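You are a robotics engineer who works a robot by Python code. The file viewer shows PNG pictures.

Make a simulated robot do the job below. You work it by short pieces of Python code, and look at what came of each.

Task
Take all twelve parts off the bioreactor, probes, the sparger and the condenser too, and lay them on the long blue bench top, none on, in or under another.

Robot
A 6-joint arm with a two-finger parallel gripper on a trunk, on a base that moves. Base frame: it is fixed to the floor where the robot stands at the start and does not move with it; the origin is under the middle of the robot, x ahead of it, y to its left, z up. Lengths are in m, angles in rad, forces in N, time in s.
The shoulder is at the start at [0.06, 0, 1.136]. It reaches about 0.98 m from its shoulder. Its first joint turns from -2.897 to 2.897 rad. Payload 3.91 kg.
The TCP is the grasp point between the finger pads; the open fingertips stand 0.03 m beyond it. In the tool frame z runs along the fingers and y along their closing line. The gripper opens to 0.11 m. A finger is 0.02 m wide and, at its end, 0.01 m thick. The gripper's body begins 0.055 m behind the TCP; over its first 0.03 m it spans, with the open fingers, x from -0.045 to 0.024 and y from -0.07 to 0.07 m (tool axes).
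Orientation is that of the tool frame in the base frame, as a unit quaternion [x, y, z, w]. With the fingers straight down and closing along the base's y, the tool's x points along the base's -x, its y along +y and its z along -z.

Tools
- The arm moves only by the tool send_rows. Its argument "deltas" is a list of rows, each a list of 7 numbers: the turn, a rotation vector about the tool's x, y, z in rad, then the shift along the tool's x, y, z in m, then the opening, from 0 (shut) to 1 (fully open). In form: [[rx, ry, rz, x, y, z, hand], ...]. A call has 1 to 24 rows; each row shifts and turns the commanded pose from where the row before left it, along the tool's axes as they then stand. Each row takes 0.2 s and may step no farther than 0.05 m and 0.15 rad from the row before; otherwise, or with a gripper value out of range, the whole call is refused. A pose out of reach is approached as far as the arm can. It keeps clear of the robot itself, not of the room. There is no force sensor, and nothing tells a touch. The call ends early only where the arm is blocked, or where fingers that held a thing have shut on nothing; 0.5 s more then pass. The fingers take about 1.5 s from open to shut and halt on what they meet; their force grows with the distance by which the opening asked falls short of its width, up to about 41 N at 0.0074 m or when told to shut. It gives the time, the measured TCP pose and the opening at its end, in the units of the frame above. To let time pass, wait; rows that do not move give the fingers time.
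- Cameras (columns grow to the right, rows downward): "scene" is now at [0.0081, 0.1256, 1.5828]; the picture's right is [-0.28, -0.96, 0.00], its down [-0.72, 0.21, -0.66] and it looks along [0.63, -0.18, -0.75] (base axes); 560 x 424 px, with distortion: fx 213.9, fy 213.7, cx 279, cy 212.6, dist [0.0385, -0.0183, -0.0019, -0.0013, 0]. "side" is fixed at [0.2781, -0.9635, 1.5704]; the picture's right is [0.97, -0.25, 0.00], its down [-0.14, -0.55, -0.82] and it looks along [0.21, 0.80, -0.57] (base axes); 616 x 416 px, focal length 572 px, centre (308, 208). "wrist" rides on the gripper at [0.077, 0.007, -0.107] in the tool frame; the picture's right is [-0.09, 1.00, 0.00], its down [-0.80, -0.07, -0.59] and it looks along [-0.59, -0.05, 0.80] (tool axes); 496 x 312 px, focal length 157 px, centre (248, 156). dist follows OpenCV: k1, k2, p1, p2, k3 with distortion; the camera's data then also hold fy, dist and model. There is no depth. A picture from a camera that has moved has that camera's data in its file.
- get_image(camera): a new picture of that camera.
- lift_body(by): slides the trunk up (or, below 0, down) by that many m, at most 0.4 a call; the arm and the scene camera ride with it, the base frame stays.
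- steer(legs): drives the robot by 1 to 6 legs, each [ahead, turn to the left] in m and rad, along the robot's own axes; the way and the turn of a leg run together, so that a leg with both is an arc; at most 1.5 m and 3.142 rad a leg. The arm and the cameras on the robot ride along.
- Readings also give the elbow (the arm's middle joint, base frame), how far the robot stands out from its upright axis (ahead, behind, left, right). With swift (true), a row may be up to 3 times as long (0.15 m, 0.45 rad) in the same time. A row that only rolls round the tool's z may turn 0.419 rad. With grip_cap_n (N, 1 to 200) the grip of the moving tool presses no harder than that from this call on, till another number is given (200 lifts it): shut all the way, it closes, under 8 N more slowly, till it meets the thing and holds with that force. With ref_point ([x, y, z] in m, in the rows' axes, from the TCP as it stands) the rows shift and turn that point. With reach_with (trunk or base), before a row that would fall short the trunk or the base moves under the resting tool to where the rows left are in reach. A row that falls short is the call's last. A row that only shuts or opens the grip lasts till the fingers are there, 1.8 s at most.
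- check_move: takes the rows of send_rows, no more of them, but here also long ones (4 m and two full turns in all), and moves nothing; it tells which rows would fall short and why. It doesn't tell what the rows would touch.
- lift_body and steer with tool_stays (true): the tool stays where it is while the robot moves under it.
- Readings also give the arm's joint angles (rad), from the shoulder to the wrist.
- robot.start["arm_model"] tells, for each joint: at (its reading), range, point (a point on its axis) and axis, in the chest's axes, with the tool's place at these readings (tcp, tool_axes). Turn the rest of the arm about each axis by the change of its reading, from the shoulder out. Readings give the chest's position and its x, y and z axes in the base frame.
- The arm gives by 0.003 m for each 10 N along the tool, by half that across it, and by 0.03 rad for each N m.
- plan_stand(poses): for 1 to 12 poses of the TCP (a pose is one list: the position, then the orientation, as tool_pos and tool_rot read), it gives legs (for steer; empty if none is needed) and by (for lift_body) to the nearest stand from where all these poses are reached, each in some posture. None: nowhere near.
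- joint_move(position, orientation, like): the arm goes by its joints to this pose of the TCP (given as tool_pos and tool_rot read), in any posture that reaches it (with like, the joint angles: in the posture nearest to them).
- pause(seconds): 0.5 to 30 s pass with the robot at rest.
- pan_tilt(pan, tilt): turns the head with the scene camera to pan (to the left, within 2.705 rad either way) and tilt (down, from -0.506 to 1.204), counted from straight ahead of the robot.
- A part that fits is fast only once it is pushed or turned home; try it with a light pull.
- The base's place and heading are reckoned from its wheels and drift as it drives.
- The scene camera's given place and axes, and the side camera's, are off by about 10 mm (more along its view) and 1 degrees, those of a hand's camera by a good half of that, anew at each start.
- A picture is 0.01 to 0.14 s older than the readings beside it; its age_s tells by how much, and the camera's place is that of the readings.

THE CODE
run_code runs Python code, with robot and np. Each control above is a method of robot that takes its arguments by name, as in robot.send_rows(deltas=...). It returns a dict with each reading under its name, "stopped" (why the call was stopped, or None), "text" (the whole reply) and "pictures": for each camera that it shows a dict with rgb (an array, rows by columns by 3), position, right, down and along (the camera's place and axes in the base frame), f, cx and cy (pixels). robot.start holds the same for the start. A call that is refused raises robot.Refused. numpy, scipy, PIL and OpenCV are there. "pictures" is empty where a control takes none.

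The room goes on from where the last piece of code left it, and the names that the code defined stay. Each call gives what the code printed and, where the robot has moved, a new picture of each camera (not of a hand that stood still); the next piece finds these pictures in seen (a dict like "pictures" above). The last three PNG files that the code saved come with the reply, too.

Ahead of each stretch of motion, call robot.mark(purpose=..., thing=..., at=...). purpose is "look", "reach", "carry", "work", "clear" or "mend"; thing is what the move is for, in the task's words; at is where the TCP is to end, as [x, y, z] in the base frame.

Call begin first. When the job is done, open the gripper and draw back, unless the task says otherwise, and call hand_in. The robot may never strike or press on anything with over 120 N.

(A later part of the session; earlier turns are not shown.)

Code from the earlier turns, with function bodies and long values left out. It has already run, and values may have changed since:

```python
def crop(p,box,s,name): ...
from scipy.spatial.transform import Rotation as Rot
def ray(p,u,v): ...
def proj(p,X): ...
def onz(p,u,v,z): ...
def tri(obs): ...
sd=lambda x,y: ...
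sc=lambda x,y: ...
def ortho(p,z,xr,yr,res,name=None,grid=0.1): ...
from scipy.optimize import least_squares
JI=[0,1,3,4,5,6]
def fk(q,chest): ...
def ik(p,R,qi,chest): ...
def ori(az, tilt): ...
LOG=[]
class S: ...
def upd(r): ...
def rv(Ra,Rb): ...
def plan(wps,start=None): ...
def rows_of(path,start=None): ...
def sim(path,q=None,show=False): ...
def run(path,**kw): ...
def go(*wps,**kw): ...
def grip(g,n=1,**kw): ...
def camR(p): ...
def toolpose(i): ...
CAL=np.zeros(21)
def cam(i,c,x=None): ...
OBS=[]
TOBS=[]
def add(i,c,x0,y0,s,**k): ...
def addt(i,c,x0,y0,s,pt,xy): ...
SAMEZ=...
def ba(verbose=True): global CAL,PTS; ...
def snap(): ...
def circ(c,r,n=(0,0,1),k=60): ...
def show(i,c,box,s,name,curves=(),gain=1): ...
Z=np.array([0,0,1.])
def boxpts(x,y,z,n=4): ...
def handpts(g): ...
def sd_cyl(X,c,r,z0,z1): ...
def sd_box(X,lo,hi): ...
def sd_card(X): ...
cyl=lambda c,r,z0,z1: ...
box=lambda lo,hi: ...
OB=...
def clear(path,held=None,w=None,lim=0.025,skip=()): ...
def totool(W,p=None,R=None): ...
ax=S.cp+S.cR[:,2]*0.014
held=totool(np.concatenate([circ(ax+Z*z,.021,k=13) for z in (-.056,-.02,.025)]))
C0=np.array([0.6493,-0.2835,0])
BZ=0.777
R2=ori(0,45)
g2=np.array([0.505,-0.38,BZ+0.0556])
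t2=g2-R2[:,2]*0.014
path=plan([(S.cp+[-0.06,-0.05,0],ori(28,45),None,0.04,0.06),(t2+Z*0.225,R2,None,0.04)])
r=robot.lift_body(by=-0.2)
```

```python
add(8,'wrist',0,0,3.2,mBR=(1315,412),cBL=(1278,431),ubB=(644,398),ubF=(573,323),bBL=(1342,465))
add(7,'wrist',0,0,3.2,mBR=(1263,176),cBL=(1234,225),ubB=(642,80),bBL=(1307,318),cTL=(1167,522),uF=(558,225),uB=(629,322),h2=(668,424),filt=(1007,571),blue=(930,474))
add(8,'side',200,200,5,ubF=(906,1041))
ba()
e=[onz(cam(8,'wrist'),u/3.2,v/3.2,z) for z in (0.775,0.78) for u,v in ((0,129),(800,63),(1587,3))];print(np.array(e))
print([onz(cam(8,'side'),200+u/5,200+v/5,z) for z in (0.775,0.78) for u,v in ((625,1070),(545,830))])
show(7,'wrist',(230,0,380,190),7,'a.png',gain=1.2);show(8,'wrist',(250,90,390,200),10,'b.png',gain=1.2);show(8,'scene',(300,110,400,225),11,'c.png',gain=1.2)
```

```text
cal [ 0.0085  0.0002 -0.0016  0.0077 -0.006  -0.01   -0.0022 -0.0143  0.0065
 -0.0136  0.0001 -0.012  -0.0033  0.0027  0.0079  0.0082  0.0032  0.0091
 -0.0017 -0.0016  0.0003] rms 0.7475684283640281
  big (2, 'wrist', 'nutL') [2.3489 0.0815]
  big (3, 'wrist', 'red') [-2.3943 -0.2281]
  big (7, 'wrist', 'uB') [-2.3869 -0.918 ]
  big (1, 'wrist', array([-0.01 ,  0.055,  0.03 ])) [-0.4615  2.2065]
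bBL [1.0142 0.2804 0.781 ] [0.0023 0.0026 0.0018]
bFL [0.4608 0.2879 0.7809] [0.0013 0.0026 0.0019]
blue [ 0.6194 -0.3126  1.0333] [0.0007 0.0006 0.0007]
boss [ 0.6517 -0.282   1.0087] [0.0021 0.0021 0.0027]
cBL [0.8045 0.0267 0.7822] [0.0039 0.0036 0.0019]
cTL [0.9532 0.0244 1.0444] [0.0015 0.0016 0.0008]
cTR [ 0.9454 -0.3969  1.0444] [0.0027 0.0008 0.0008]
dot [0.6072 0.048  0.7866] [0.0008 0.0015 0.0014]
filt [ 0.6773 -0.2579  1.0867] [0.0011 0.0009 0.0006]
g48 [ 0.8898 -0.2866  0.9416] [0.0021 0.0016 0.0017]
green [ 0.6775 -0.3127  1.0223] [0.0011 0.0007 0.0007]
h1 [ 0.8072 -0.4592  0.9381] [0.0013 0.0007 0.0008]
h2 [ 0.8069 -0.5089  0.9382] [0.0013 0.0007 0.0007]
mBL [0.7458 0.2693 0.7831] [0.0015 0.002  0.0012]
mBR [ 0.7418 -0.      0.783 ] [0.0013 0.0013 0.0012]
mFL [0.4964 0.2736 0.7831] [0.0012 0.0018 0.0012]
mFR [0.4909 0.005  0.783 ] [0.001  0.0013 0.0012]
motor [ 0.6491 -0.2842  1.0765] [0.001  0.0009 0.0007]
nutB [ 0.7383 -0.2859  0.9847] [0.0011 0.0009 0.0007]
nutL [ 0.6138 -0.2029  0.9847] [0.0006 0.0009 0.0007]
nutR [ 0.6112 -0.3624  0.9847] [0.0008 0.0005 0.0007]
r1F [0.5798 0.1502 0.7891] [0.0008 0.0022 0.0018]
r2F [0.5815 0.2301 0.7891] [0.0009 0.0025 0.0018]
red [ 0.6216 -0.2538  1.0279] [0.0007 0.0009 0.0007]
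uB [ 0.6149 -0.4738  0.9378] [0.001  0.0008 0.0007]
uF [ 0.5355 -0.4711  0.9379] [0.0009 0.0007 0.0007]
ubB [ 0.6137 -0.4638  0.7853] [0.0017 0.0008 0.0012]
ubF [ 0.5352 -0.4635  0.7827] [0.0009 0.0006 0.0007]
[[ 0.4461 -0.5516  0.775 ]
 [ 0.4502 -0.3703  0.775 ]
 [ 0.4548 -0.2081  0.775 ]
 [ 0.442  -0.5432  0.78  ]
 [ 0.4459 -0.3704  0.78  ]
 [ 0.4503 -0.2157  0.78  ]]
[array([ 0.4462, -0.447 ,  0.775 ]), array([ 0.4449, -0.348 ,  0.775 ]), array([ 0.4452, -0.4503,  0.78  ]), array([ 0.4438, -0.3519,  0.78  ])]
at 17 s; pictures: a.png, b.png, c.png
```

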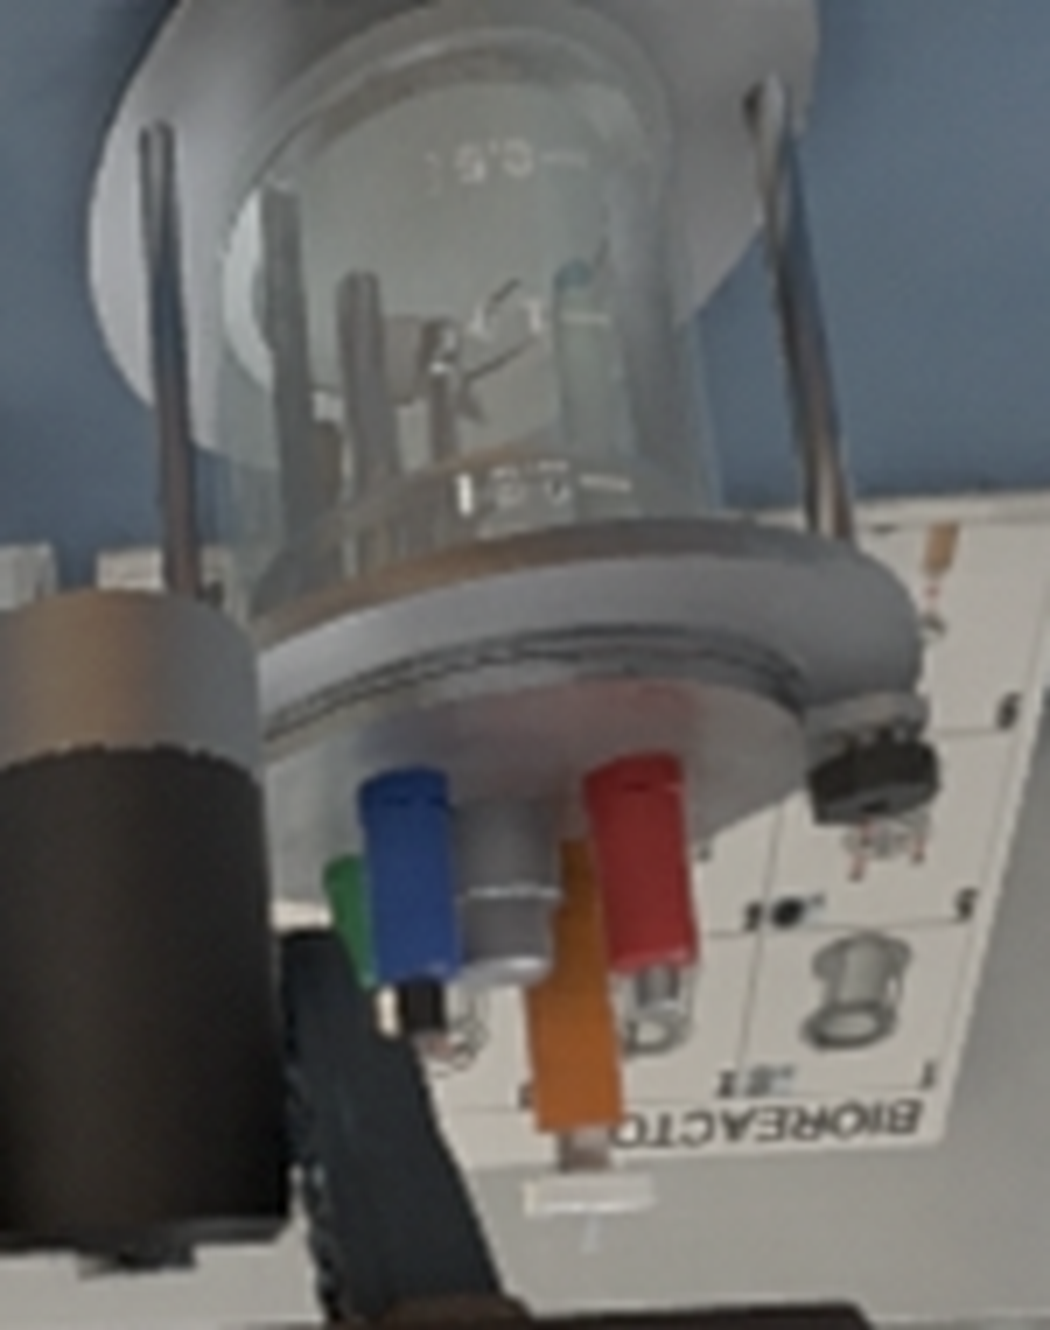

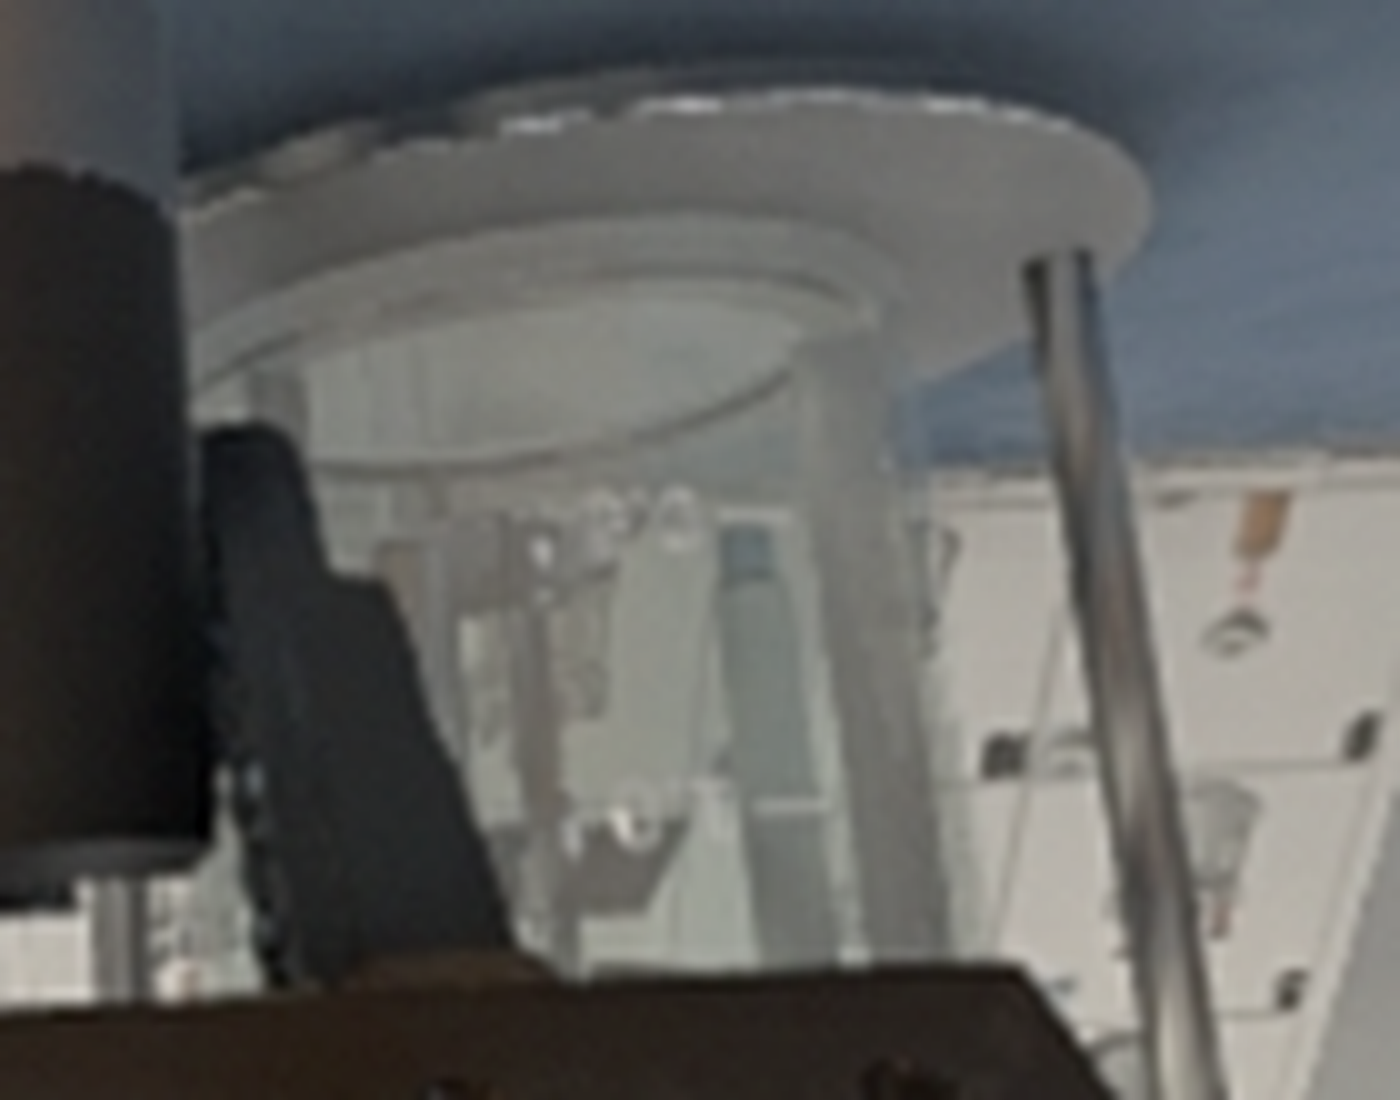

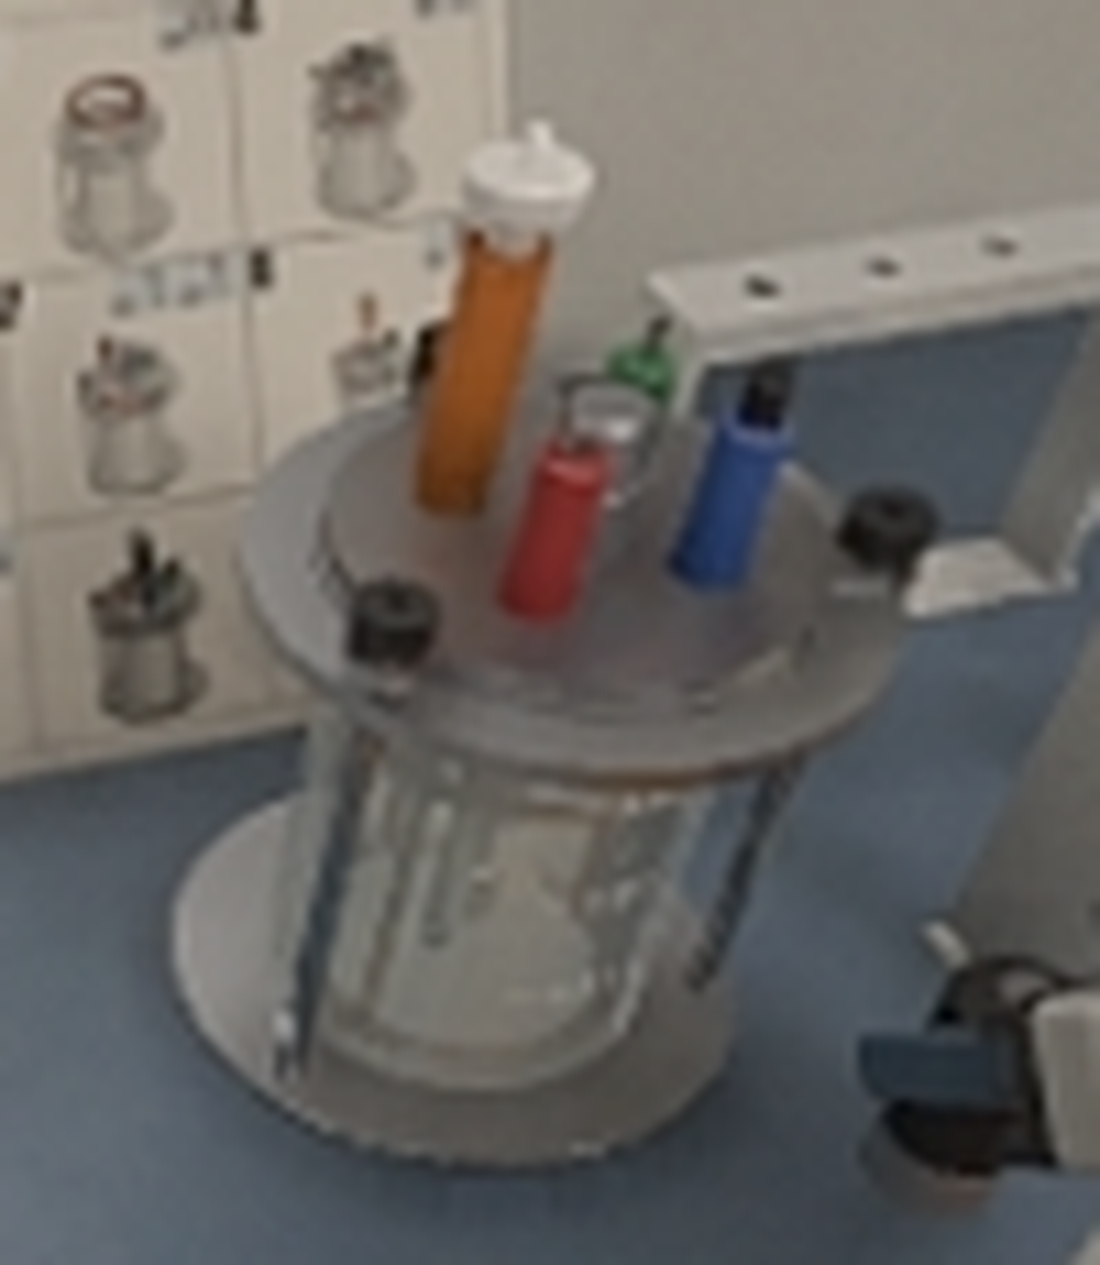

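```python
BZ=0.780;OB['bench']=box((.445,-1.25,.74),(1.02,.29,BZ));OB['mat']=box((.49,0,.77),(.746,.275,.784));OB['trunk']=box((-.1,-.18,.6),(.335,.18,.715));OB['foot']=cyl(C0,.106,.77,.787)
robot.mark(purpose='carry',thing='motor',at=list(S.cp-Z*0.0215))
go((S.cp-Z*0.0215,None,None,0.007));snap()
robot.mark(purpose='clear',thing='motor',at=list(S.cp))
grip(0.06);snap()
show(-2,'wrist',(148,50,348,200),5,'a.png');show(-1,'wrist',(148,50,348,200),5,'b.png')
F=np.array([0.6775,-0.2565,0])
def zon(i,c,u,v,axis,dr=0):
    o,d=ray(cam(i,c),u,v);h=d[:2]/np.linalg.norm(d[:2]);s=((np.array(axis)[:2]-o[:2])@h-dr)/np.linalg.norm(d[:2]);X=o+s*d;return round(X[2],4),round(float(np.cross(np.r_[h,0],np.r_[X[:2]-axis[:2],0])[2]),4)
for n,(u,v) in dict(discLtop=(527,1213),discRtop=(655,1207),discLbot=(526,1180),discRbot=(652,1173),slL=(560,1150),slR=(612,1150),condLtop=(537,1133),condRtop=(625,1127)).items(): print(n,zon(7,'wrist',230+u/7,v/7,F))
print('red tip',zon(8,'wrist',250+74.5,90+52.5,PTS['red']),'green tip',zon(8,'wrist',250+40.5,90+54,PTS['green']),'shaft',zon(8,'wrist',250+52.5,90+52,C0),'blue tip',zon(7,'wrist',230+358/7,280/7,PTS['blue']))
```

```text
t 18.5 at [ 0.4947 -0.3799  0.843 ] err mm [-0.4  0.1 -3. ] rot [-0.001  0.001 -0.003] w 0.042
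snap 9 fk-cmd mm [ 0.5  0.2 -1.4] avg-cmd [-1.1  0.1 -2.4] chest z 0.9358
t 19.2 at [ 0.4944 -0.3788  0.8446] err mm [-0.7  1.2 -1.4] rot [-0.001  0.001 -0.003] w 0.0595
snap 10 fk-cmd mm [ 0.9  1.6 -1.5] avg-cmd [-1.3  0.4 -2. ] chest z 0.9358
discLtop (np.float64(1.0757), -0.018)
discRtop (np.float64(1.076), 0.0157)
discLbot (np.float64(1.0662), -0.0174)
discRbot (np.float64(1.0665), 0.0159)
slL (np.float64(1.0582), -0.0074)
slR (np.float64(1.0593), 0.0064)
condLtop (np.float64(1.0528), -0.0131)
condRtop (np.float64(1.0531), 0.0104)
red tip (np.float64(0.8286), -0.0025) green tip (np.float64(0.8168), 0.012) shaft (np.float64(0.8197), -0.0007) blue tip (np.float64(0.8278), -0.0001)
at 19 s; pictures: scene, wrist, side, a.png, b.png
```

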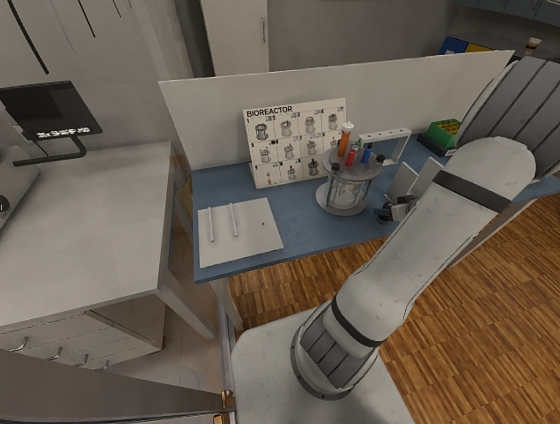

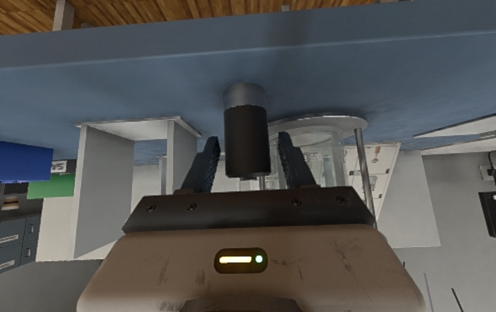

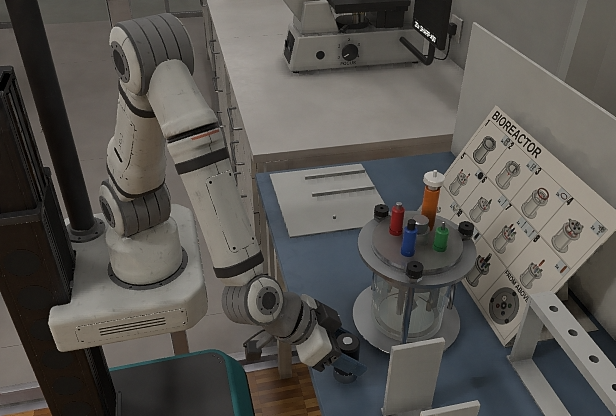

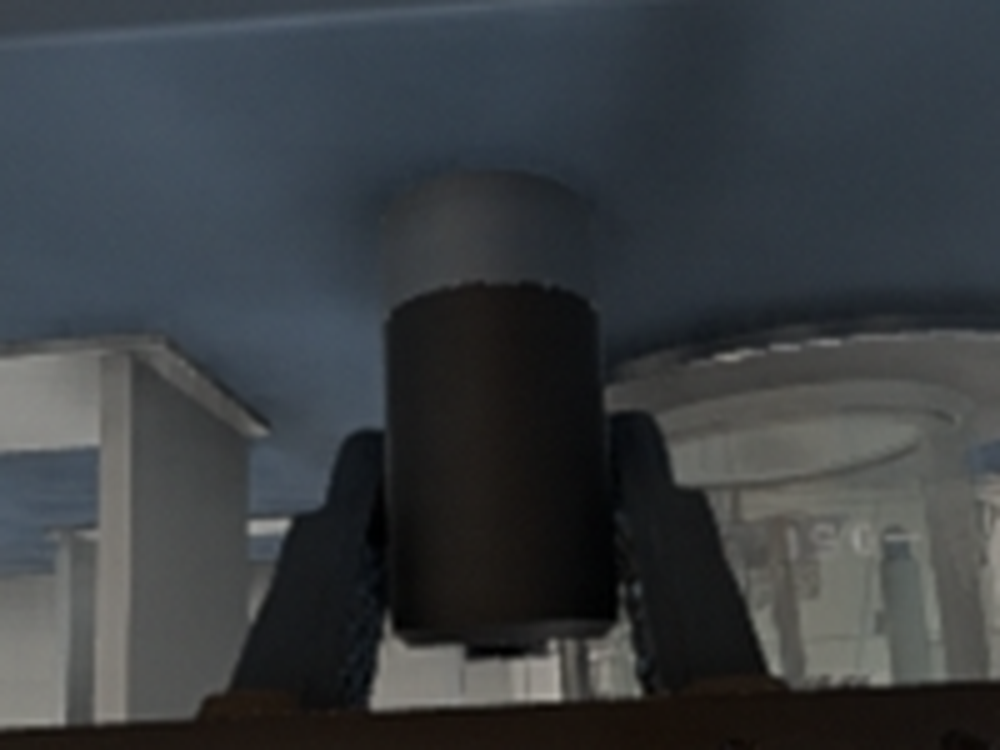

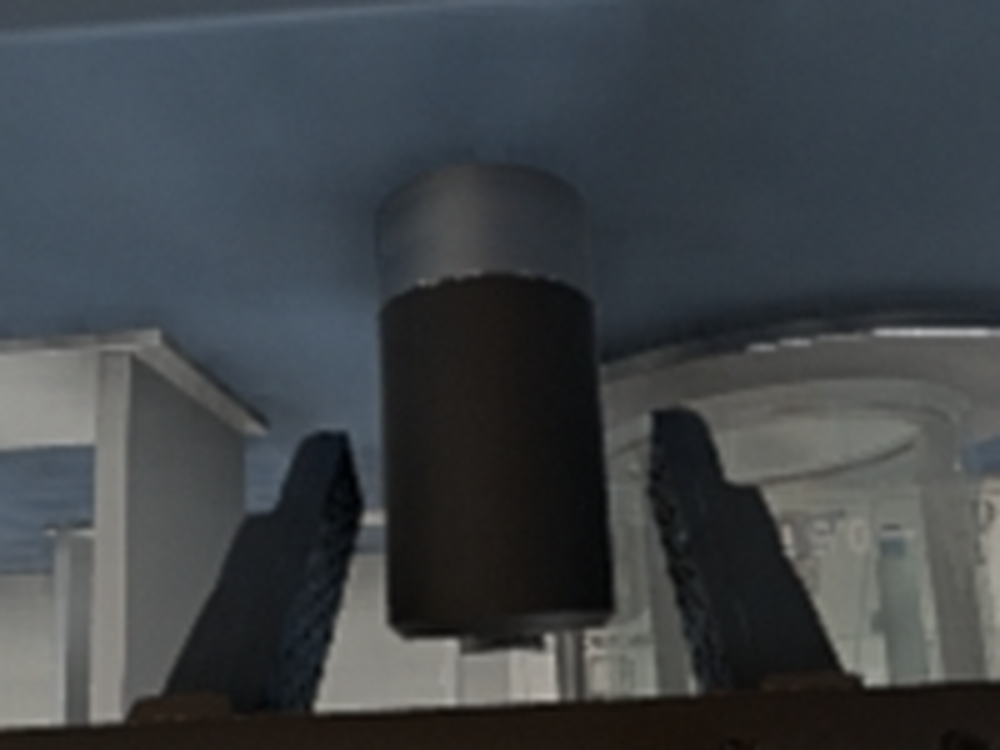

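```python
BZ=0.778;OB['bench']=box((.445,-1.25,.74),(1.02,.29,BZ));OB['motor']=cyl((0.504,-0.38),.021,BZ,BZ+.083)
def sync(a=0.7):
    tp,tR=toolpose(len(LOG)-1);S.cp=S.cp+a*(tp-S.cp);S.cR=S.cR@Rot.from_rotvec(0.5*rv(S.cR,tR)).as_matrix()
sync()
F=np.array([0.6778,-0.2572,0]);RV=ori(0,0)
back=S.cp+[-0.025,0,0.075]
p1=plan([(back,None,None,0.03)]);clear(p1)
p2=plan([(np.array([0.52,-0.35,1.12]),ori(0,20),None,0.045,0.09),(F+Z*1.17,RV,0.056,0.04,0.03),(F+Z*1.125,RV,0.054,0.02)],start=p1[-1]);sim(p1+p2);clear(p2)
robot.mark(purpose='clear',thing='motor',at=list(back));run(p1)
robot.mark(purpose='reach',thing='filter on the condenser',at=list(F+Z*1.092));run(p2);snap()
cs=[circ(F+Z*1.076,0.017)]
show(-1,'wrist',(148,50,348,200),6,'a.png',cs);show(-1,'side',(340,90,520,300),5,'b.png',cs)
```

```text
near: fing-motor 9mm@0
rows 22 ik err 0.0000 maxstep [0.09 0.07 0.13 0.2  0.11 0.25] min|q5| 0.72 end [ 0.48  0.4   1.16  0.    1.58 -0.48]
near: fing-filt 14mm@15
t 20.7 at [ 0.4688 -0.3789  0.9201] err mm [-0.4  0.8  0.5] rot [-0.003  0.001 -0.002] w 0.0595
t 24.4 at [ 0.6779 -0.2555  1.1247] err mm [ 0.1  1.7 -0.3] rot [ 0.    -0.     0.004] w 0.0537
snap 11 fk-cmd mm [1.6 1.1 0.3] avg-cmd [-0.5  1.5 -0.6] chest z 0.9358
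at 24 s; pictures: scene, wrist, side, a.png, b.png
```

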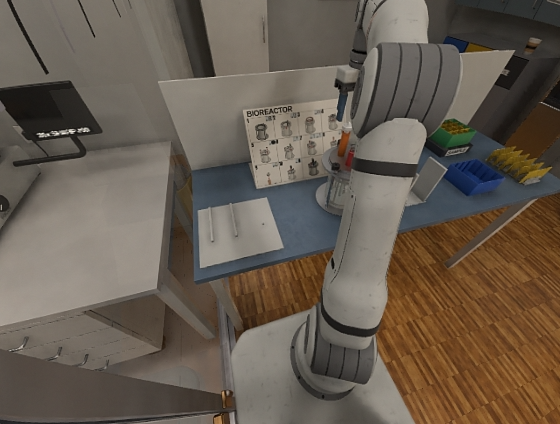

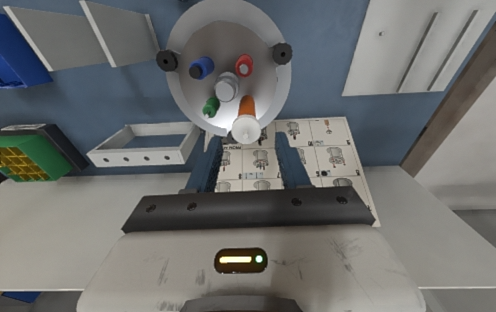

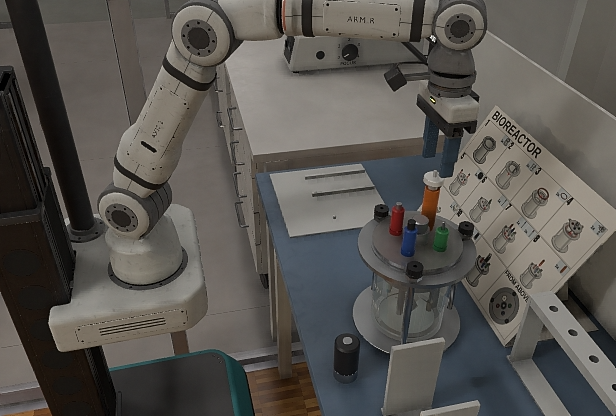

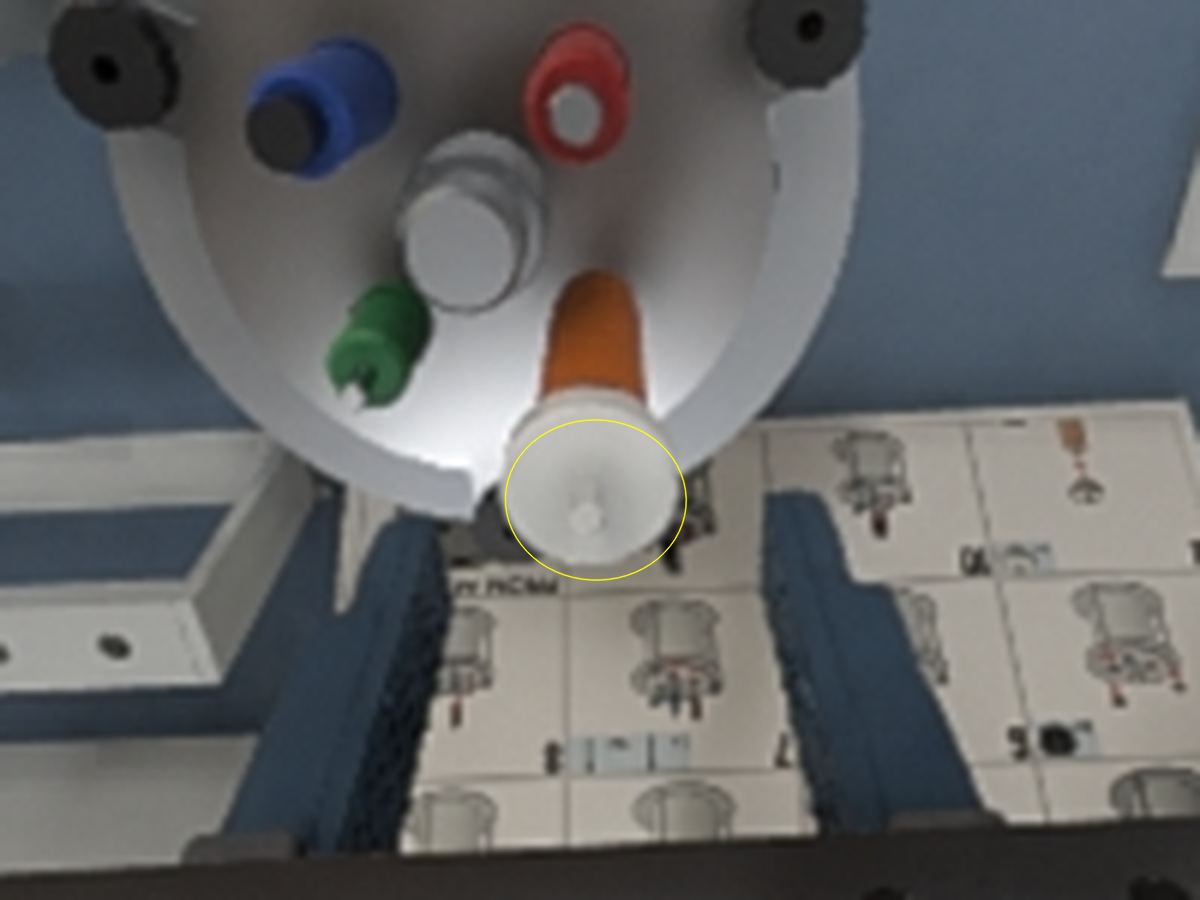

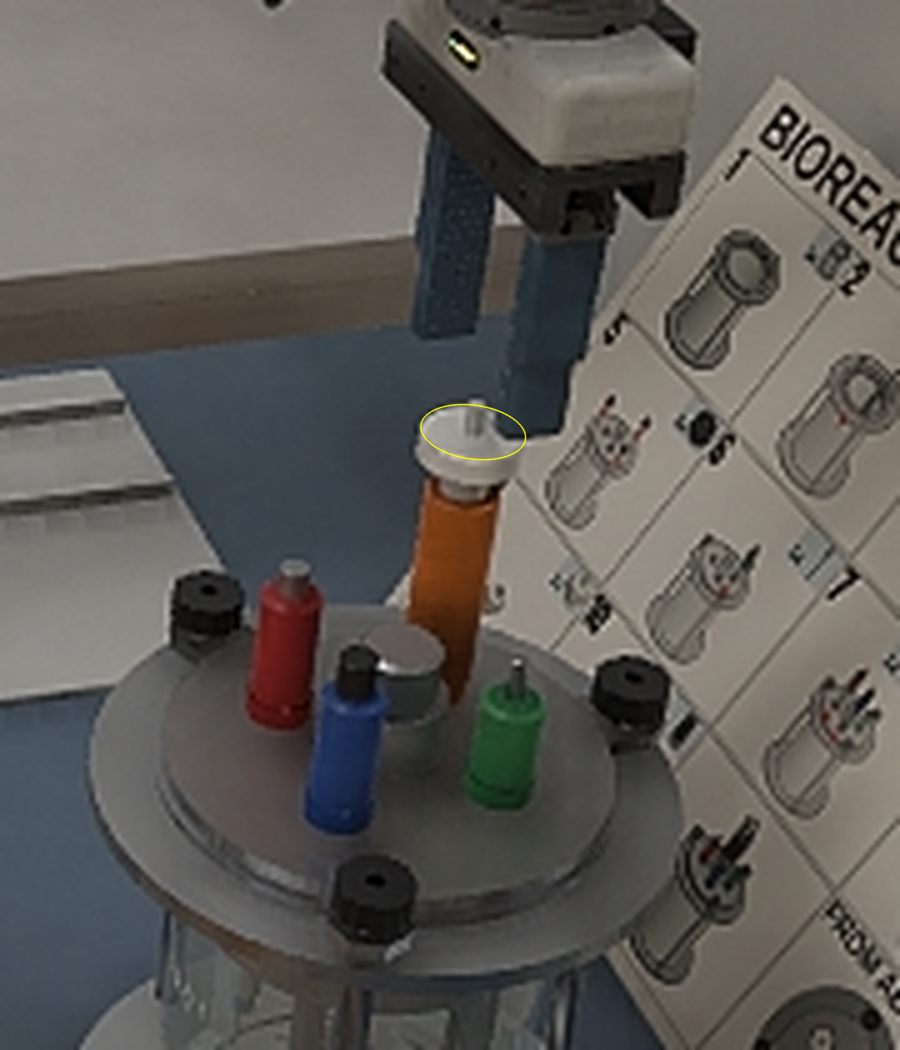

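```python
add(11,'wrist',148,50,6,nutR=(105,69),nutL=(810,26),blue=(281,133),red=(573,116),green=(352,398),boss=(460,246),filt=(586,517),h1=(114,646),mBR=(1162,277),cBL=(1185,401),g48=(568,773))
add(11,'side',340,90,5,filt=(478,403))
addt(11,'side',340,90,5,(0,0.027,0.03),(443,337));addt(11,'side',340,90,5,(0,-0.037,0.03),(531,437))
def ba(verbose=True):
    global CAL,PTS
    names=sorted({o[2] for o in OBS});ix={n:k for k,n in enumerate(names)}
    X0=np.array([tri([(cam(i,c),u,v) for i,c,m,u,v in OBS if m==n])[0] for n in names])
    keys=sorted({(o[0],o[1]) for o in OBS+TOBS});sn=sorted({k[0] for k in keys if k[1]=='wrist'});n3=21+3*len(names)
    sig=np.r_[[.004]*3,[.008]*3,[.01]*3,[.015]*3,[.01]*3,[.015]*3,.003,.003,.004]
    def f(x):
        C={k:cam(*k,x) for k in keys};X=x[21:n3].reshape(-1,3);r=[];E=dict(zip(sn,x[n3:].reshape(-1,6)))
        for i,c,n,u,v in OBS:
            W=X[ix[n]]
            if c=='wrist': W=W-E[i][:3]-np.cross(E[i][3:],W-toolpose(i)[0])
            r+=list((proj(C[i,c],W)[0]-[u,v])/0.3)
        for i,c,pt,u,v in TOBS:
            tp,tR=toolpose(i);W=tp+tR@pt
            if i==0: W=Rot.from_rotvec([0,0,x[20]]).apply(W)+[x[18],x[19],0]
            r+=list((proj(C[i,c],W)[0]-[u,v])/0.7)
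        for g in SAMEZ: r+=[(X[ix[a],2]-X[ix[g[0]],2])/0.0003 for a in g[1:]]
        return np.r_[r,x[:21]/sig,(x[n3:].reshape(-1,6)/([.0007]*3+[.002]*3)).ravel()]
    s=least_squares(f,np.r_[CAL,X0.ravel(),np.zeros(6*len(sn))],loss='soft_l1',f_scale=2,x_scale=0.01,max_nfev=12);CAL=s.x[:21];PTS=dict(zip(names,s.x[21:n3].reshape(-1,3)))
    print('cal',CAL,'rms',np.sqrt(np.mean(s.fun**2)));print(sn,s.x[n3:].reshape(-1,6)*1000)
    for n in names: print(n,PTS[n],end='; ')
ba();sync()
F=np.r_[PTS['filt'][:2],0];print(F)
assert np.linalg.norm(F[:2]-[0.677,-0.2575])<0.003
robot.mark(purpose='reach',thing='filter on the condenser',at=list(F+Z*1.091))
go((F+Z*1.091,RV,0.046,0.015));grip(0,grip_cap_n=20);snap()
robot.mark(purpose='work',thing='filter on the condenser',at=list(S.cp+Z*0.007))
go((S.cp+Z*0.007,None,None,0.003));snap()
show(-2,'side',(380,130,500,260),8,'a.png');show(-1,'side',(380,130,500,260),8,'b.png');show(-1,'wrist',(148,50,348,200),5,'c.png')
```

```text
cal [ 0.0092  0.0006 -0.0031  0.0081 -0.0056 -0.0076 -0.0034 -0.0123  0.004
 -0.0126  0.0009 -0.0092 -0.0023  0.0003  0.0111  0.0045  0.0034  0.0116
 -0.0017 -0.0003 -0.0007] rms 0.790562175715601
[1, 2, 3, 6, 7, 8, 11] [[ 0.2833  0.5046 -0.1988 -0.6352 -0.1114  0.5544]
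 [-1.0096 -0.0715  0.5495  0.9603  0.8419  0.2639]
 [ 0.4705 -0.2984  0.229   0.1526  0.5562  0.8364]
 [-0.0618 -0.2331 -0.4416  1.1546  1.0543  0.9408]
 [-1.2162 -0.3917 -0.4331 -1.8954  0.0729 -1.9282]
 [-0.0274  0.0435  0.1179 -2.5681  1.5413  0.3016]
 [ 0.8021  0.328   0.3852  0.0337 -2.0575 -0.7008]]
bBL [1.0129 0.2783 0.7811]; bFL [0.4612 0.2882 0.7811]; blue [ 0.618 -0.313  1.033]; boss [ 0.6467 -0.2857  1.0126]; cBL [0.8045 0.0271 0.7813]; cTL [0.9509 0.0218 1.0447]; cTR [ 0.9413 -0.3984  1.0445]; dot [0.6056 0.0467 0.7881]; filt [ 0.6757 -0.2584  1.0868]; g48 [ 0.8868 -0.2876  0.9413]; green [ 0.6749 -0.3145  1.0235]; h1 [ 0.8035 -0.4602  0.9389]; h2 [ 0.8029 -0.5097  0.939 ]; mBL [0.7451 0.2679 0.7838]; mBR [ 0.7399 -0.0015  0.7836]; mFL [0.4965 0.2732 0.7837]; mFR [0.4901 0.0045 0.7837]; motor [ 0.6467 -0.2856  1.0774]; nutB [ 0.7351 -0.2878  0.9859]; nutL [ 0.6121 -0.2047  0.9859]; nutR [ 0.6083 -0.3635  0.9861]; r1F [0.5783 0.1475 0.7915]; r2F [0.5802 0.2273 0.7915]; red [ 0.6194 -0.2563  1.0293]; uB [ 0.612  -0.4743  0.9383]; uF [ 0.5327 -0.4715  0.9383]; ubB [ 0.6094 -0.4635  0.7866]; ubF [ 0.5328 -0.4631  0.7837]; [ 0.6757 -0.2584  0.    ]
t 25.5 at [ 0.6785 -0.2565  1.0902] err mm [ 2.8  1.9 -0.8] rot [-0.     0.002  0.004] w 0.0464
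t 26.7 at [ 0.6773 -0.2585  1.0892] err mm [ 1.6 -0.1 -1.8] rot [-0.002 -0.     0.004] w 0.0329
snap 12 fk-cmd mm [1.9 0.2 0.4] avg-cmd [ 0.6  0.3 -1. ] chest z 0.9358
t 27.7 at [ 0.6771 -0.2574  1.098 ] err mm [1.4 1.  0. ] rot [-0.    -0.     0.004] w 0.0329
snap 13 fk-cmd mm [2.5 0.3 0.8] avg-cmd [0.4 1.  0.1] chest z 0.9358
at 28 s; pictures: scene, wrist, side, a.png, b.png, c.png
```

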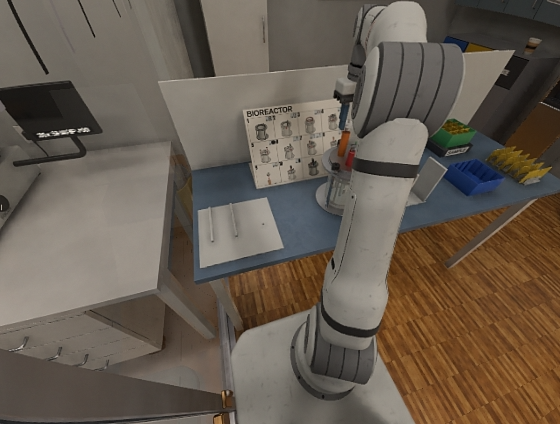

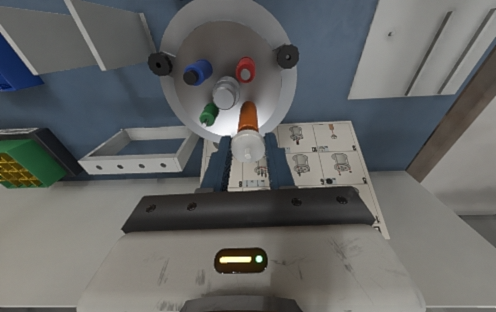

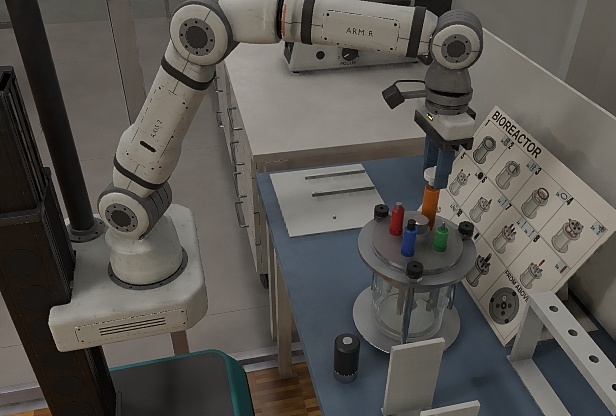

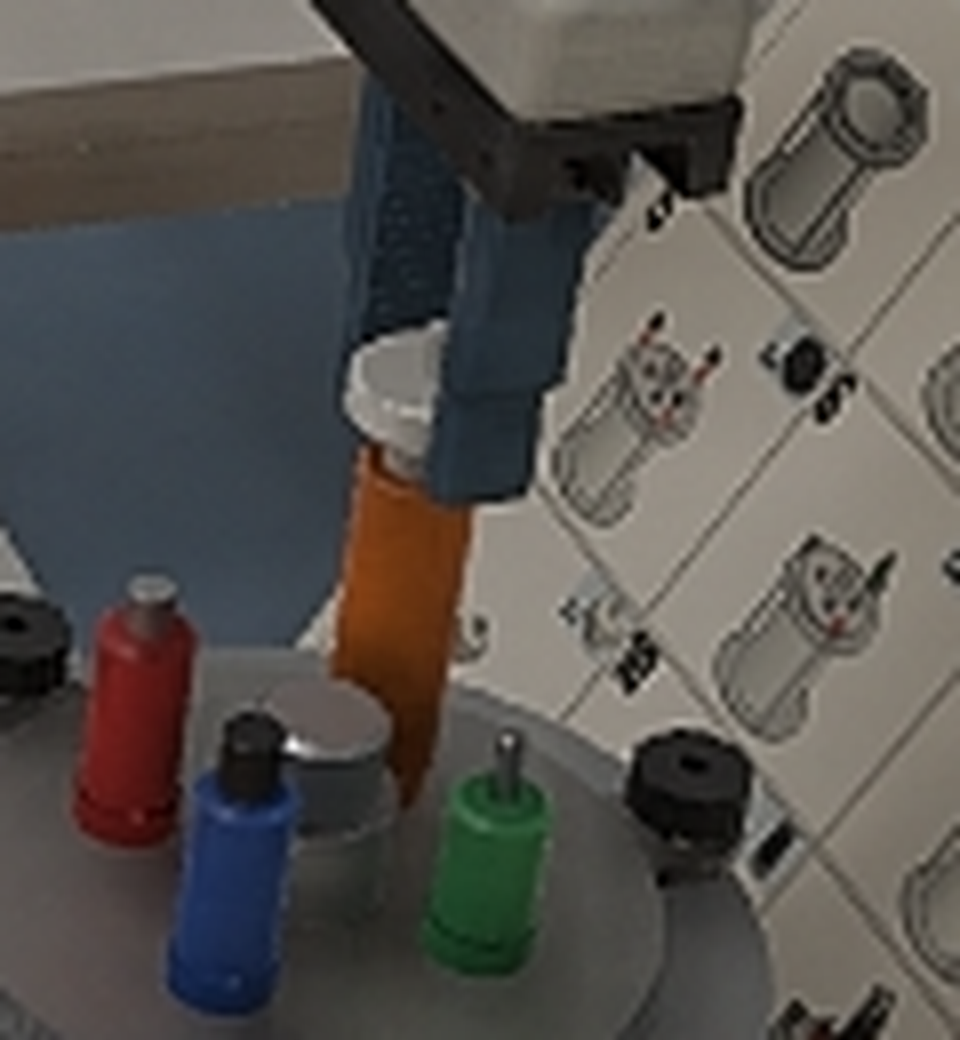

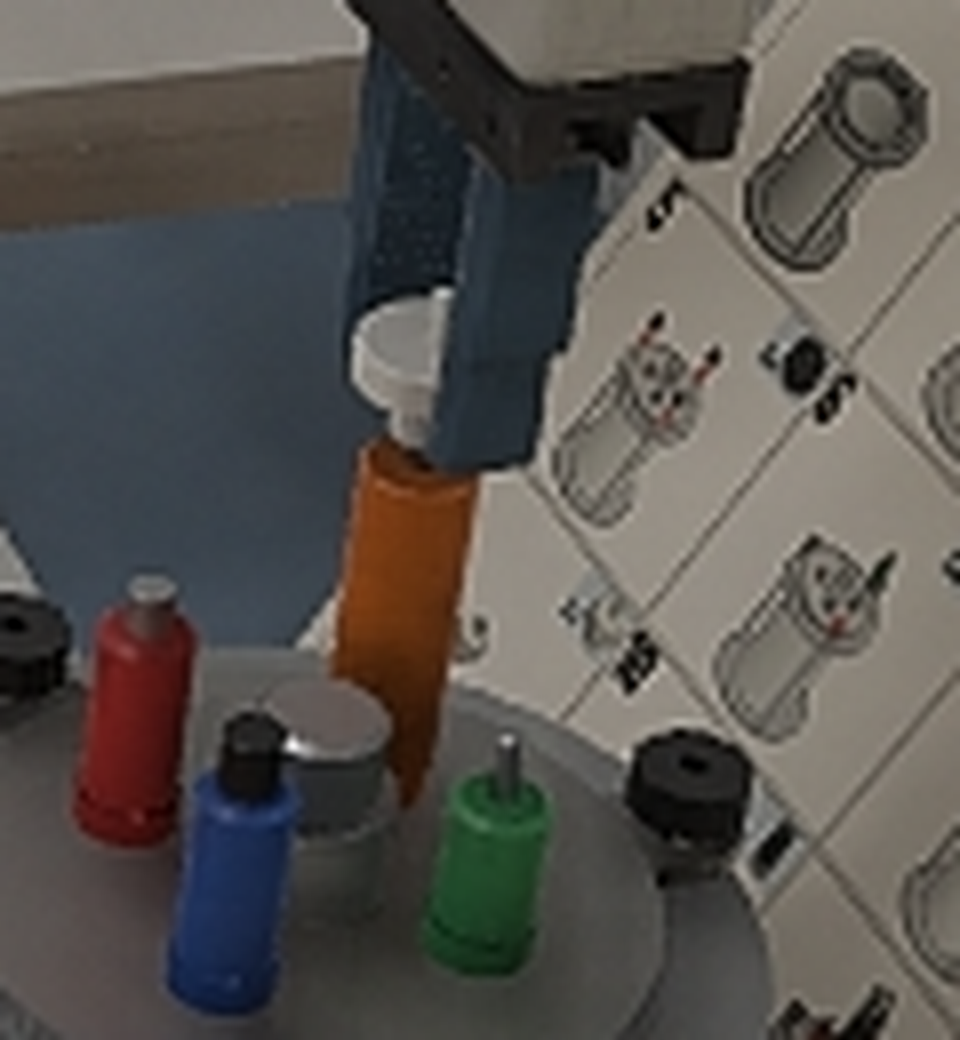

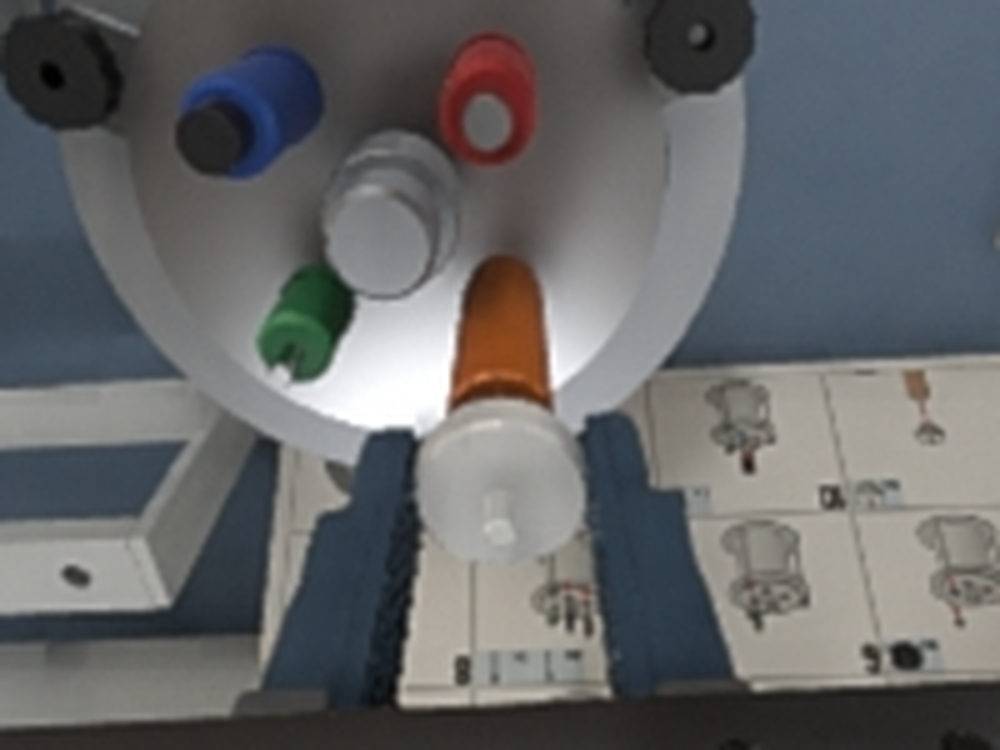

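```python
sync();OB.pop('filt');C0=np.array([0.6472,-0.2852,0])
OB.update(flange=cyl(C0,.102,.945,.967),vessel=cyl(C0,.07,.77,.95),foot=cyl(C0,.102,.77,.787),boss=cyl(C0,.016,.96,1.013),cond=cyl(PTS['filt'],.012,.96,1.066),**{n:cyl(PTS[n],.011,.96,PTS[n][2]) for n in ('red','blue','green')},**{n:cyl(PTS[n],.013,.96,.986) for n in ('nutL','nutR','nutB')})
held=np.r_[circ((0,0,.0365),.007,k=9),circ((0,0,.023),.017,k=13)]
t=np.array([0.495,-0.20,0.779+0.0365])
path=plan([(S.cp+Z*0.025,None,None,0.012,0.008),(np.r_[t[:2],1.10],RV,None,0.04,0.07),(t+Z*0.012,RV,None,0.04),(t,RV,None,0.006)]);sim(path);clear(path,held,0.033)
robot.mark(purpose='carry',thing='filter',at=list(t));run(path);snap()
show(-1,'side',(270,220,390,340),8,'a.png');show(-1,'scene',(270,170,370,260),10,'b.png');show(-1,'wrist',(148,50,348,200),5,'c.png')
```

```text
rows 19 ik err 0.0000 maxstep [0.02 0.1  0.15 0.   0.11 0.02] min|q5| 0.57 end [ 0.57  0.27  2.3   0.    0.57 -0.57]
near: held-bench 1mm@18, held-cond 2mm@0, fing-bench 8mm@18, fing-cond 10mm@0, body-flange 17mm@12
t 31.7 at [ 0.4941 -0.1992  0.8153] err mm [-0.9  0.8 -0.2] rot [-0.002  0.     0.002] w 0.0329
snap 14 fk-cmd mm [ 0.4 -0.3  0.7] avg-cmd [-2.2  0.8  0. ] chest z 0.9359
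at 32 s; pictures: scene, wrist, side, a.png, b.png, c.png
```

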